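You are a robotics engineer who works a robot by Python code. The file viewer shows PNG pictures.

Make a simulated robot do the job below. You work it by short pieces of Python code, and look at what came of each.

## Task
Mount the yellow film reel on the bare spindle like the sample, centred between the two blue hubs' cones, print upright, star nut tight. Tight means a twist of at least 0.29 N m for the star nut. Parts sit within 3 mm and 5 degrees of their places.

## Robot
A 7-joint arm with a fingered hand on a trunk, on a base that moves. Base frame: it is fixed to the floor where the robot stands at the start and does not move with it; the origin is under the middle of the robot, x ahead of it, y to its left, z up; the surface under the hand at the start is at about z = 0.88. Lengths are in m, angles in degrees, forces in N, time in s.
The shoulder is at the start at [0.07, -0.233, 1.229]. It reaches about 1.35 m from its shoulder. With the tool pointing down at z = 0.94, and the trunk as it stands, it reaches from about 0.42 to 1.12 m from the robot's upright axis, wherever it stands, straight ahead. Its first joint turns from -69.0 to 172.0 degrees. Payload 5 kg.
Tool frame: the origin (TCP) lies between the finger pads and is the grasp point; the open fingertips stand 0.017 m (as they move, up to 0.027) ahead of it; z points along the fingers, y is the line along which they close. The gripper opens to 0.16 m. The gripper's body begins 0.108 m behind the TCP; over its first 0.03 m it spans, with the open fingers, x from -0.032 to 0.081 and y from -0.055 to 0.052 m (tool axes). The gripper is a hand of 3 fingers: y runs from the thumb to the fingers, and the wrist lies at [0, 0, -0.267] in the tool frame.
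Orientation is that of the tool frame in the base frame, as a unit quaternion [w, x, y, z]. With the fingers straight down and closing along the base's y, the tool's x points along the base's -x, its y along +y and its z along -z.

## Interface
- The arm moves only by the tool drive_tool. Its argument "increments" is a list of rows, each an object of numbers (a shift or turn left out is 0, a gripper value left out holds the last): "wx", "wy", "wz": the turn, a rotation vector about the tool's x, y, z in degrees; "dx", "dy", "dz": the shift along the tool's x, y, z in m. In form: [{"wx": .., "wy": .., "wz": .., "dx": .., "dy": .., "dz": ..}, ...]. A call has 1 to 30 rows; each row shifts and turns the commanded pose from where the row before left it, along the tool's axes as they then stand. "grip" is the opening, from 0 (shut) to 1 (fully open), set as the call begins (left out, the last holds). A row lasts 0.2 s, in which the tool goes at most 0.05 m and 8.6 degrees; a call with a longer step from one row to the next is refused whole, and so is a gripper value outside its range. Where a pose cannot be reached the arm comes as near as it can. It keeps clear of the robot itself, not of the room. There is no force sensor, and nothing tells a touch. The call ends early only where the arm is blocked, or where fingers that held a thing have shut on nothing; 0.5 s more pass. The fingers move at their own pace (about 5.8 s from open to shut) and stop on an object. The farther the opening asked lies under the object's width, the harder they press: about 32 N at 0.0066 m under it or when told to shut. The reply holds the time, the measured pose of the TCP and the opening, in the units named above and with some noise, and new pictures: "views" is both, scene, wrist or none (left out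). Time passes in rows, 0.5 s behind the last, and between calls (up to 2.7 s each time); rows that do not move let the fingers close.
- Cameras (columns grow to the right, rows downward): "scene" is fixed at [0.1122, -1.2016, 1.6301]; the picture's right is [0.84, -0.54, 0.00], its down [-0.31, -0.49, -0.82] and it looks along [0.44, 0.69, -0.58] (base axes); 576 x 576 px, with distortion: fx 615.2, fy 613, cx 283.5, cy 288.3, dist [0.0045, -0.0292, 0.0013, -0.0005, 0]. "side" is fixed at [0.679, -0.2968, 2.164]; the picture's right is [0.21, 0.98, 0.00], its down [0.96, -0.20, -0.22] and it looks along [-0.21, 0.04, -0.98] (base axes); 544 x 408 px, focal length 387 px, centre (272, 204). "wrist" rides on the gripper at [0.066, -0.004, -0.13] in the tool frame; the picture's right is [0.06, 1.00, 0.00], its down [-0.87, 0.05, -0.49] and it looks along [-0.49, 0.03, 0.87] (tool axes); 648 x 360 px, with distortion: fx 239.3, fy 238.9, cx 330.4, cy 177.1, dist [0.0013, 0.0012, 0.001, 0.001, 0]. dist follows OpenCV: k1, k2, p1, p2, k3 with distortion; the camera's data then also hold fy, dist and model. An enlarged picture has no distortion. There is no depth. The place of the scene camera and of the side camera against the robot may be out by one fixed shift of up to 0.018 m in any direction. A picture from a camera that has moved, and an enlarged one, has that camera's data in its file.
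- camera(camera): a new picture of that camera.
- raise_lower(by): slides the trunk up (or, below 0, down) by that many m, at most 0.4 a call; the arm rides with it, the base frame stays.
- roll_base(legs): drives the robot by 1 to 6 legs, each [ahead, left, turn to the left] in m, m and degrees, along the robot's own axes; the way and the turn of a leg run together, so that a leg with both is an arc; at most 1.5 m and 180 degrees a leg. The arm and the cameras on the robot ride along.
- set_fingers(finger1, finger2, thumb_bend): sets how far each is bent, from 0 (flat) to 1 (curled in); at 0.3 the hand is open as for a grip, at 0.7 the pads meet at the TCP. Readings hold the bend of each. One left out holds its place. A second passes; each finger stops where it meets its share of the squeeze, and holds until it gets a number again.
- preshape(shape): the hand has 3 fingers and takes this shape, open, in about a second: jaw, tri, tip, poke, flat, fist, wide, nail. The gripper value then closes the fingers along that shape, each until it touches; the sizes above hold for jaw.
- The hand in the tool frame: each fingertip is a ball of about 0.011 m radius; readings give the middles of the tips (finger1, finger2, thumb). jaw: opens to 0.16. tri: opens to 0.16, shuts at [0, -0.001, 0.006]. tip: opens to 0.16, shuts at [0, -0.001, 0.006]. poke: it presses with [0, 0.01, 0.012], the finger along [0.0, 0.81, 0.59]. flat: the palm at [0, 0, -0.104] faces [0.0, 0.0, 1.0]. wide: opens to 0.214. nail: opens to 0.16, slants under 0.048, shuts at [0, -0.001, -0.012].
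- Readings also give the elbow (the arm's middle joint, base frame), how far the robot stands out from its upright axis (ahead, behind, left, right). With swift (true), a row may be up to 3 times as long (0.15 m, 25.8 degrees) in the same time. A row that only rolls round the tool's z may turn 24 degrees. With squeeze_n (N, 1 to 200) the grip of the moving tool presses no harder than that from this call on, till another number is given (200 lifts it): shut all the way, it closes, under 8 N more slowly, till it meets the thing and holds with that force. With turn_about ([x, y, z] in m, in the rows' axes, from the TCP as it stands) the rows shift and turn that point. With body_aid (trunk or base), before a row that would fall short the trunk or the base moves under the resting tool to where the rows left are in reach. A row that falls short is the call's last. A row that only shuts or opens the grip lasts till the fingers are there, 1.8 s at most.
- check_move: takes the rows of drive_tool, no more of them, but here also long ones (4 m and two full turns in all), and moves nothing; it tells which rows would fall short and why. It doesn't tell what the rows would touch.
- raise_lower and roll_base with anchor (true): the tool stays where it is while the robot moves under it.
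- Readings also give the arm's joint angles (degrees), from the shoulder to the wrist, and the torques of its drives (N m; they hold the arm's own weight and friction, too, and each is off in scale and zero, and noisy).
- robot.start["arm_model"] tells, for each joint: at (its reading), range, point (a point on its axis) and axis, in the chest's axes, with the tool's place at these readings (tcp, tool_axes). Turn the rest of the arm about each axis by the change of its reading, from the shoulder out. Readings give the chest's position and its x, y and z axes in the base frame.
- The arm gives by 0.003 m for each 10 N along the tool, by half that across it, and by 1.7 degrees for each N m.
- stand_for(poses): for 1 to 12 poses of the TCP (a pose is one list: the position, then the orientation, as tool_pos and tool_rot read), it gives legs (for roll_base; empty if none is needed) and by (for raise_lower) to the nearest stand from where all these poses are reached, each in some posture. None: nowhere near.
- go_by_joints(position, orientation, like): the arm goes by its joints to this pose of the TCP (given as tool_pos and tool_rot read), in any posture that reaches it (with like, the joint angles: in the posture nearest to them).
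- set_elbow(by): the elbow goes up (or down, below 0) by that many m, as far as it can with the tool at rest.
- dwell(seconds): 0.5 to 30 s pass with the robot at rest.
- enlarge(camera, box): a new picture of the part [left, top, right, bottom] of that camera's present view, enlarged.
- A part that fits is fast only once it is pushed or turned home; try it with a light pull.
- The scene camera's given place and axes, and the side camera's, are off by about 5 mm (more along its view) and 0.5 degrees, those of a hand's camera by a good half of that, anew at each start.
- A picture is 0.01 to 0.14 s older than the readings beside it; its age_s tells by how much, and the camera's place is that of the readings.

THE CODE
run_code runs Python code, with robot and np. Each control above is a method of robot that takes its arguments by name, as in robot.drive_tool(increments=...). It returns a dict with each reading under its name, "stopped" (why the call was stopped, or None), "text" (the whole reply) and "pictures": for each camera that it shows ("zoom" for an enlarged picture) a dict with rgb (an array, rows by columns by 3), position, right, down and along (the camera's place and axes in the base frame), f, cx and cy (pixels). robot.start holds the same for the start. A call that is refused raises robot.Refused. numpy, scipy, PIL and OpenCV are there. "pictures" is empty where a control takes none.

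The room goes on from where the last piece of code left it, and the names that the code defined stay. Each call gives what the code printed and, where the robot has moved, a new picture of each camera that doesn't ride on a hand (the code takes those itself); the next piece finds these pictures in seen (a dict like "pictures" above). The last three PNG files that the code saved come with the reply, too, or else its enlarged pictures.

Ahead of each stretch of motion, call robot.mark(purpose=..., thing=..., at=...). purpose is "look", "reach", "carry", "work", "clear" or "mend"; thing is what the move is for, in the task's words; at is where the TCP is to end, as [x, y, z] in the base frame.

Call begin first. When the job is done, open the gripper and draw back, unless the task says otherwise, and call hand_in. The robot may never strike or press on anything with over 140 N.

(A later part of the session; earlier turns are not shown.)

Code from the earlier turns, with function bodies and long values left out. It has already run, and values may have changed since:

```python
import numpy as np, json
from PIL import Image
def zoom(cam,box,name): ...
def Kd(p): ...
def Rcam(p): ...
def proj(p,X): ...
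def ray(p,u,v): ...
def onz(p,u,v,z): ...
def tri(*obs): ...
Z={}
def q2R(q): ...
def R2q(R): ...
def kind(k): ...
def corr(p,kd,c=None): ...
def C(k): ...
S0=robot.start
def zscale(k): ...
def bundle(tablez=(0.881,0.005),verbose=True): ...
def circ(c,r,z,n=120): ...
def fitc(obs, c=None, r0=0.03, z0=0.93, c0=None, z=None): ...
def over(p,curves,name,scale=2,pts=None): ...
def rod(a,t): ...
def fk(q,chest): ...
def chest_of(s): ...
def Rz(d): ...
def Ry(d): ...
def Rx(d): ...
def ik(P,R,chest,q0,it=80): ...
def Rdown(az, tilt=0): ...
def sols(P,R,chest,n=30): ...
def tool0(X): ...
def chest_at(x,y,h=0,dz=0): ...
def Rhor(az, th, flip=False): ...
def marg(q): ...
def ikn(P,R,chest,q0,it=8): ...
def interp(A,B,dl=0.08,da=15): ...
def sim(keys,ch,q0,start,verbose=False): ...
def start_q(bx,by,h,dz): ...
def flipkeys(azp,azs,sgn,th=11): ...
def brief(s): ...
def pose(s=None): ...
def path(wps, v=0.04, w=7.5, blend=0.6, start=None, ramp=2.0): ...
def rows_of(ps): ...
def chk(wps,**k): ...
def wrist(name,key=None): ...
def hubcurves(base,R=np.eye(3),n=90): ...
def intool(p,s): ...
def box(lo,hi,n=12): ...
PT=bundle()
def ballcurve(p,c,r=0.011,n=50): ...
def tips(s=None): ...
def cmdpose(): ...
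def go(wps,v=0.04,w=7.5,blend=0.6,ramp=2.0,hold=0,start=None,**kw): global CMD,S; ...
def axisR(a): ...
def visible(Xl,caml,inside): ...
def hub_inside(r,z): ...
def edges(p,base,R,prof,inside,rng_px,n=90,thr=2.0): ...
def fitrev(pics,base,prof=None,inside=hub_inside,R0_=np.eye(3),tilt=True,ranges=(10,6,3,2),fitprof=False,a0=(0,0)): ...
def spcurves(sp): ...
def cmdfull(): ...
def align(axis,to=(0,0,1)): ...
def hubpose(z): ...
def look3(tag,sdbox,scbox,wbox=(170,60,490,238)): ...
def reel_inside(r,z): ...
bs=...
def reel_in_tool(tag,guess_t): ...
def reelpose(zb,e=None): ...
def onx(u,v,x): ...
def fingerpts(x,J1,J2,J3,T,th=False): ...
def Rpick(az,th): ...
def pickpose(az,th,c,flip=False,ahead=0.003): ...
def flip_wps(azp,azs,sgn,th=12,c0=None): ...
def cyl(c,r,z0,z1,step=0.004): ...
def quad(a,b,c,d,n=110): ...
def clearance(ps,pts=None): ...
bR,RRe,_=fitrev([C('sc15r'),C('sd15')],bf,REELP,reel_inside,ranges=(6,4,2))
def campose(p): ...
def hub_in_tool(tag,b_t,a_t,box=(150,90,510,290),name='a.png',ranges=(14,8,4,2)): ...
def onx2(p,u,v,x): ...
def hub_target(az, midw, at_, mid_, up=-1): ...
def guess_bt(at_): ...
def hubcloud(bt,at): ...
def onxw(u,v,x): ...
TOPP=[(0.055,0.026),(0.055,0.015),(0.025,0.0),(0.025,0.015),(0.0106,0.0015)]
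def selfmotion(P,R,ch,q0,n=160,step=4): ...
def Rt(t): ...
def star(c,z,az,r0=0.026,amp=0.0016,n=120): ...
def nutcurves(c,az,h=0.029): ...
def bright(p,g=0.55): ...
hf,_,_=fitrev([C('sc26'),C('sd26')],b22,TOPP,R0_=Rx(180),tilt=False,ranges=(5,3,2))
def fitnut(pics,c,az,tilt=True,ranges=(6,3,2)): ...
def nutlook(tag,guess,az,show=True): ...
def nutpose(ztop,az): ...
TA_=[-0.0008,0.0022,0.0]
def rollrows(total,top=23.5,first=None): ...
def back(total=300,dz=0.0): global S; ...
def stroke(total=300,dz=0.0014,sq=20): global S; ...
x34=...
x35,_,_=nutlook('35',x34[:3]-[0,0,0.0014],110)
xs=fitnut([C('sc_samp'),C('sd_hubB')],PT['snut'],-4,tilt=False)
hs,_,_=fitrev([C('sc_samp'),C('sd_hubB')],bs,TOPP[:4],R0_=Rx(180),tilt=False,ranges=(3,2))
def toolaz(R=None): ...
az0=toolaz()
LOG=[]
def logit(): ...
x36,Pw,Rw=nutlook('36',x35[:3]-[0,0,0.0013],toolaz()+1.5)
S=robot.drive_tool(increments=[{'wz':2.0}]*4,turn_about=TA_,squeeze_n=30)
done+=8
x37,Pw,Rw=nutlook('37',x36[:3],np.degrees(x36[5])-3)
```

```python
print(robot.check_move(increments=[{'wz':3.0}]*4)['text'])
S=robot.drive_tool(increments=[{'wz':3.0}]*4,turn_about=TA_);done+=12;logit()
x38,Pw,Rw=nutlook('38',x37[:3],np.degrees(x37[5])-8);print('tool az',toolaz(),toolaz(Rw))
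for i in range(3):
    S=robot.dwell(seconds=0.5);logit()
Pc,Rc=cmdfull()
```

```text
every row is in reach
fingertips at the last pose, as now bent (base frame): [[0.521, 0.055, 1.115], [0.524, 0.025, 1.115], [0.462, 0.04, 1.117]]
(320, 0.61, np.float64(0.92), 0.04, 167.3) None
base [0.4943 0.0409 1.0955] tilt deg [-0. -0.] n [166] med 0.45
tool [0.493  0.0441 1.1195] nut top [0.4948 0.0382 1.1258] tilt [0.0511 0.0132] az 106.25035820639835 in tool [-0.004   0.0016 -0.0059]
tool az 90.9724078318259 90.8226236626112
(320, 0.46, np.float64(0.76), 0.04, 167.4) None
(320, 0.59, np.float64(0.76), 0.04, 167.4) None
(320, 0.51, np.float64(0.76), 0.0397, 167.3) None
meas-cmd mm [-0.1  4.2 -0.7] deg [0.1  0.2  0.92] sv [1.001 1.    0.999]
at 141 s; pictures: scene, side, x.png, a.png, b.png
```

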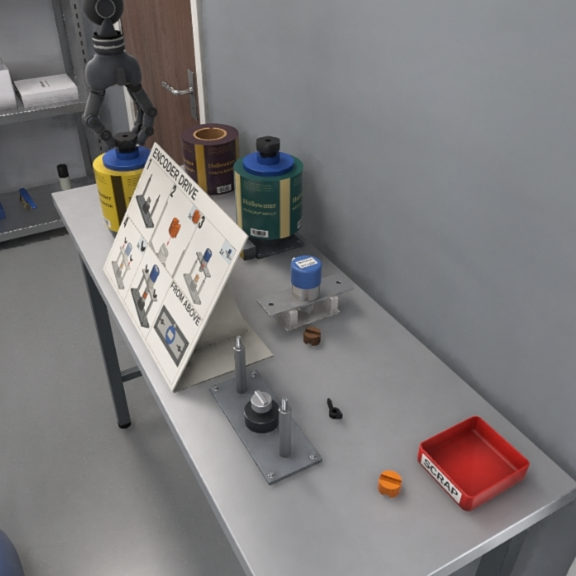

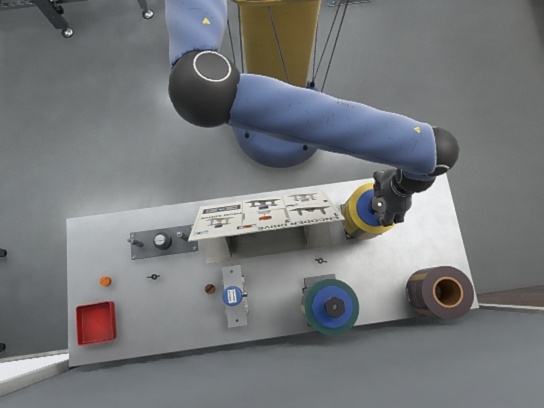

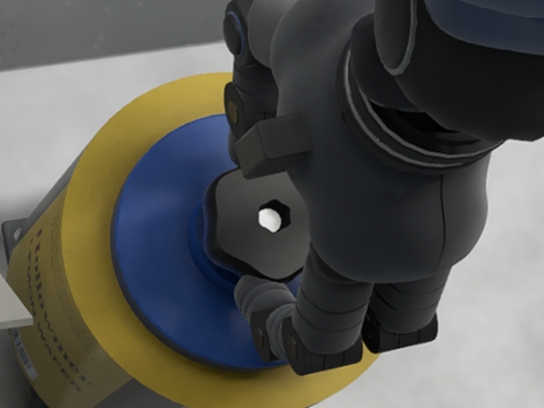

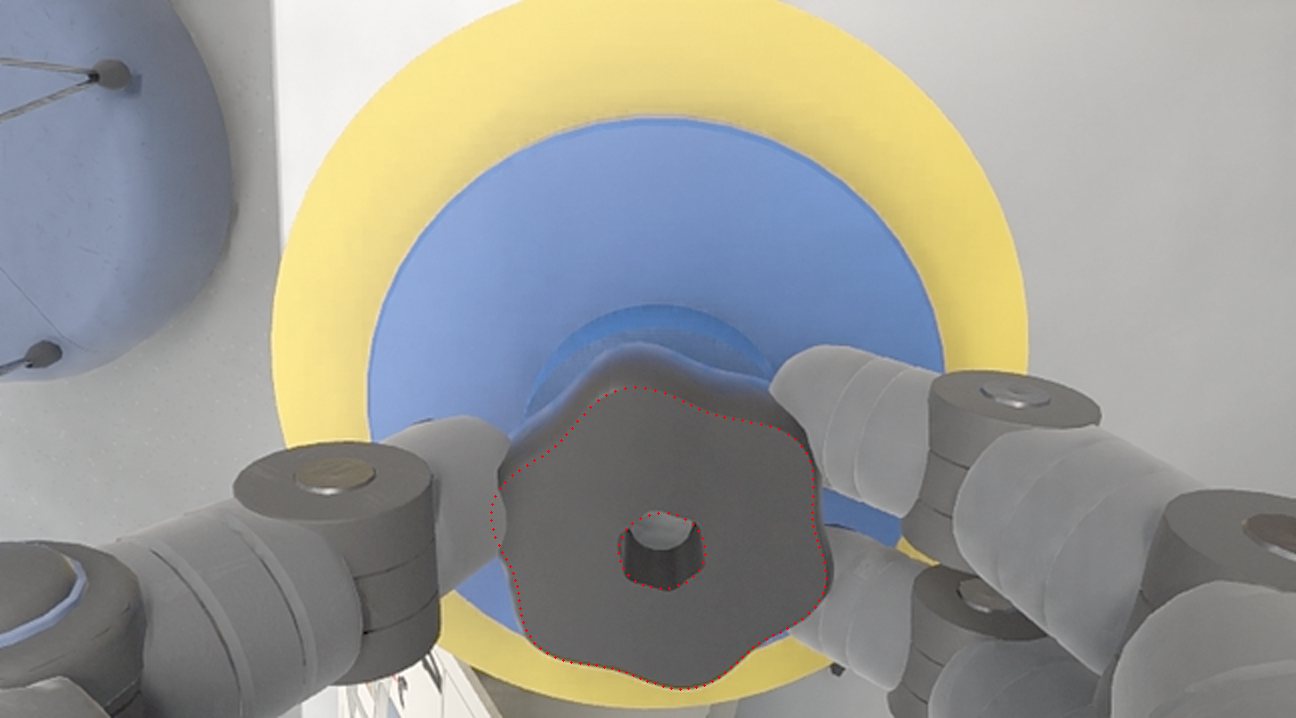

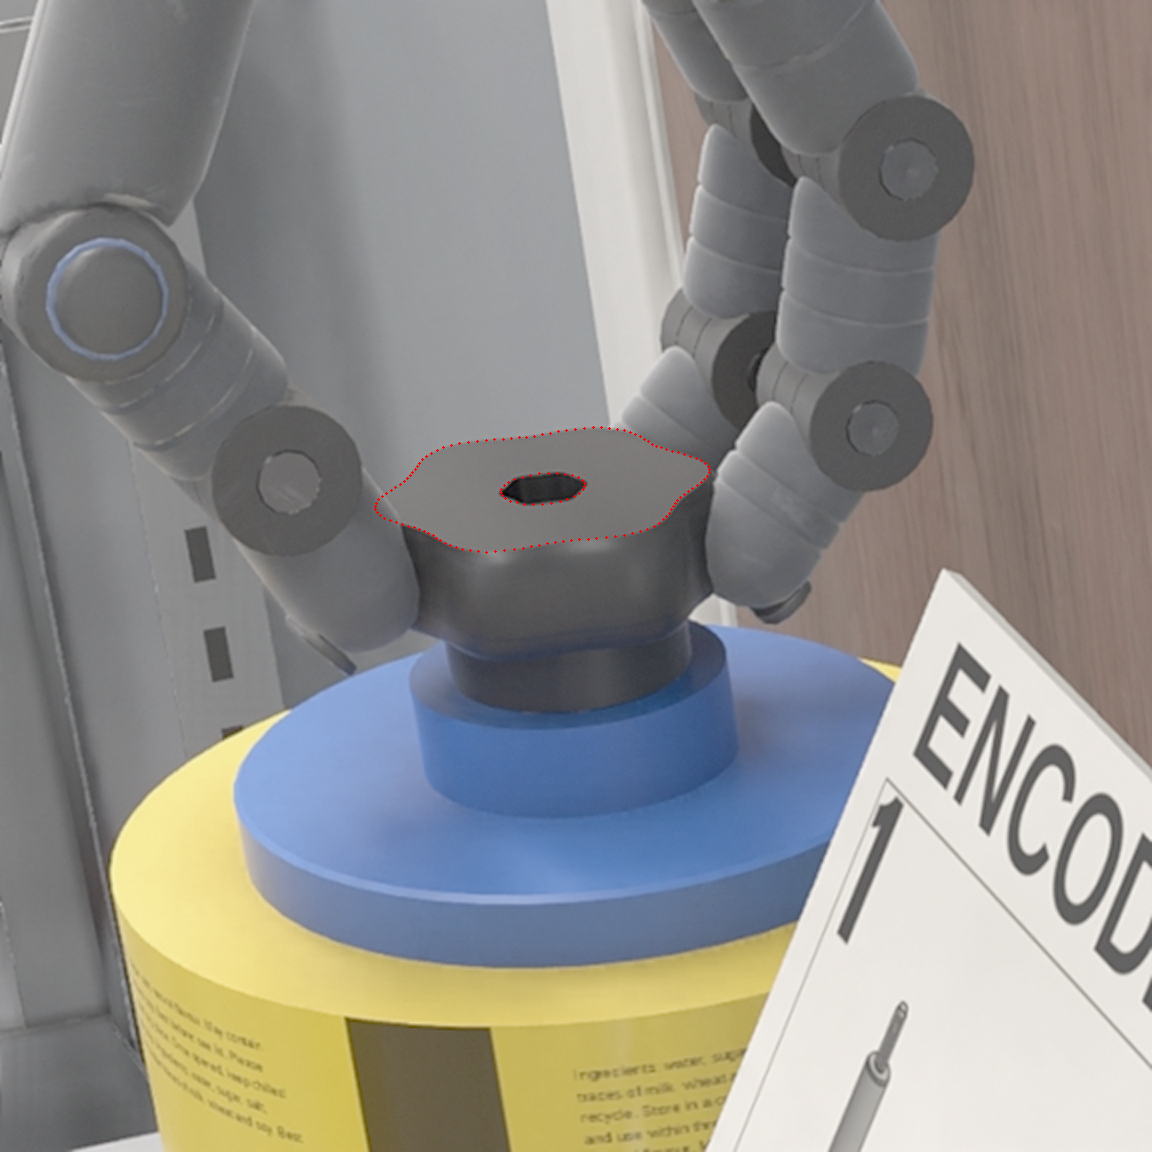

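```python
end=Pc+[-0.05,0.03,0.18]
robot.mark(purpose='clear',thing='star nut',at=[float(x) for x in end])
S=robot.drive_tool(increments=[{'dz':0.0}],grip=0.45,squeeze_n=200)
go([(Pc+[0,0,0.06],Rc),(end,Rdown(125))],v=0.035,start=(Pc,Rc),grip=0.8,hold=1)
Z['scF']=zoom('scene',[65,115,195,245],'a.png');Z['sdF']=zoom('side',[322,170,422,245],'b.png');Z['wF']=wrist('c.png')
Z['wFz']=zoom('wrist',[200,60,440,193],'x.png')
pics=[C('scF'),C('sdF')]
hF,_,_=fitrev(pics,hf,TOPP[:4],R0_=Rx(180),ranges=(4,2))
rF,_,_=fitrev(pics,bR,[(0.075,0.14),(0.075,0)],reel_inside,ranges=(5,3,2))
xF=fitnut(pics,x38[:3],np.degrees(x38[5]),tilt=False,ranges=(3,2));print('nut',xF[:3],np.degrees(xF[5]))
now=robot.camera(camera='side')['pictures']['side']['rgb']
Image.fromarray(np.vstack([S0['pictures']['side']['rgb'][160:380],now[160:380]])).resize((1088,880),Image.LANCZOS).save('d.png')
Image.fromarray(Z['scF']['rgb']).save('e.png');Image.fromarray(Z['sdF']['rgb']).save('f.png')
```

```text
10 rows; err mm [-0.6 -0.2  0.9] deg [ 0.26 -0.   -0.03]
{'stopped': None, 'time_s': 144.5, 'tool_pos': [0.4416, 0.0697, 1.3016], 'tool_rot': [-0.001, 0.462, 0.887, 0.002], 'gripper_width': 0.129, 'bend': [0.38, 0.38, 0.38], 'fingertips': [[0.015, 0.075, 0.0063], [-0.015, 0.0733, 0.0068], [-0.0006, -0.0755, 0.0052]], 'joint angles': [118.1, 1.0, -110.4, 93.9, -68.1, 26.5, 143.0], 'joint torques': [44.45, 7.58, 16.38, -10.99, 0.02, 0.17, -0.35], 'elbow': [0.2726, -0.3163, 1.7788], 'robot x, y, heading': [-0.2766, -0.0613, -5.1]}
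base [0.4941 0.0389 1.0958] tilt deg [-0.63 -0.38] n [217, 210] med 0.46
base [0.4928 0.0391 0.9291] tilt deg [ 0.11 -0.15] n [72, 128] med 0.26
nut [0.4948 0.039  1.1257] 106.29066196675184
at 145 s; pictures: scene, side, d.png, e.png, f.png
```

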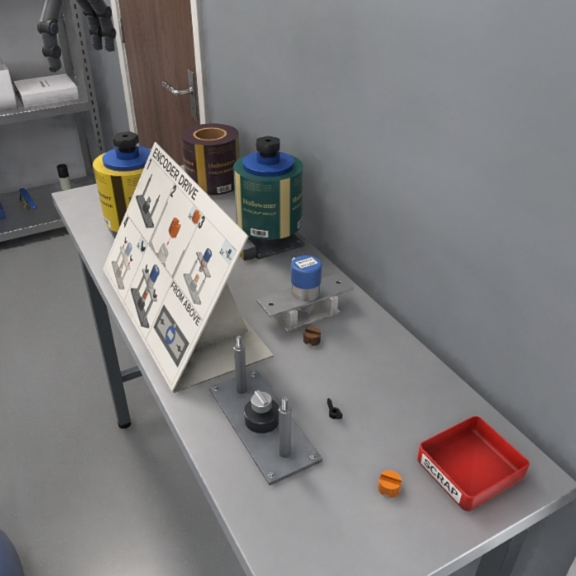

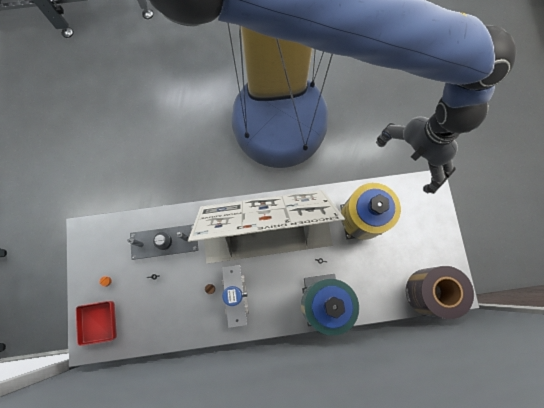

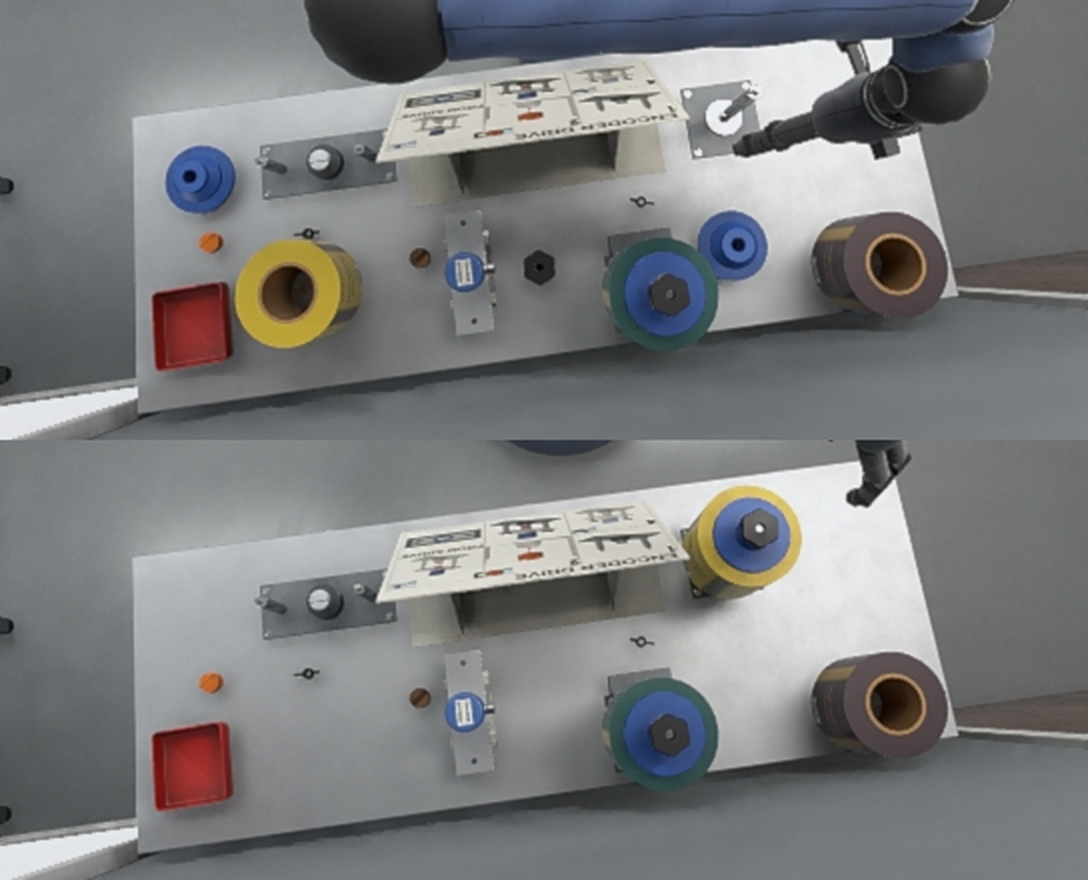

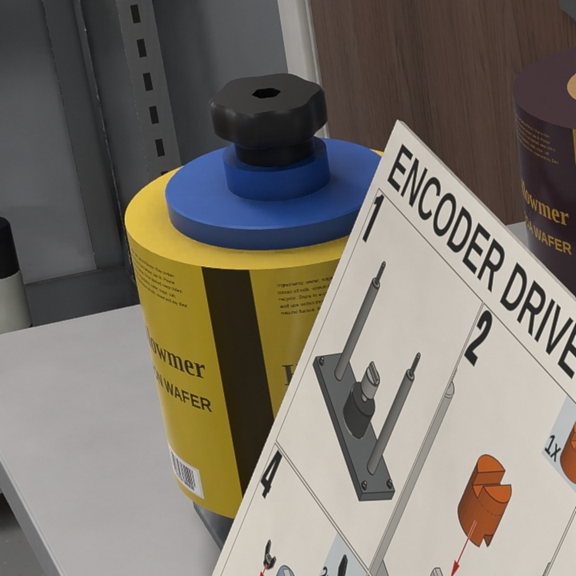

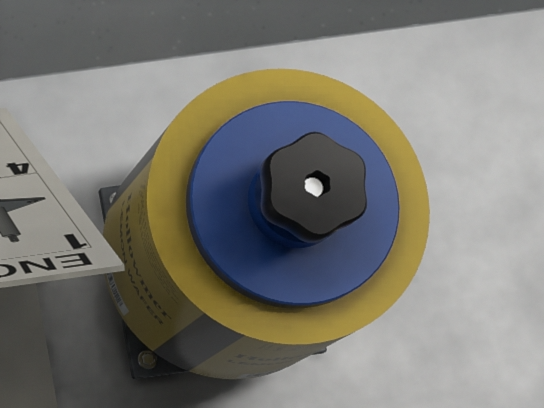

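Request:
hand_in()

```text
Handed in.
```

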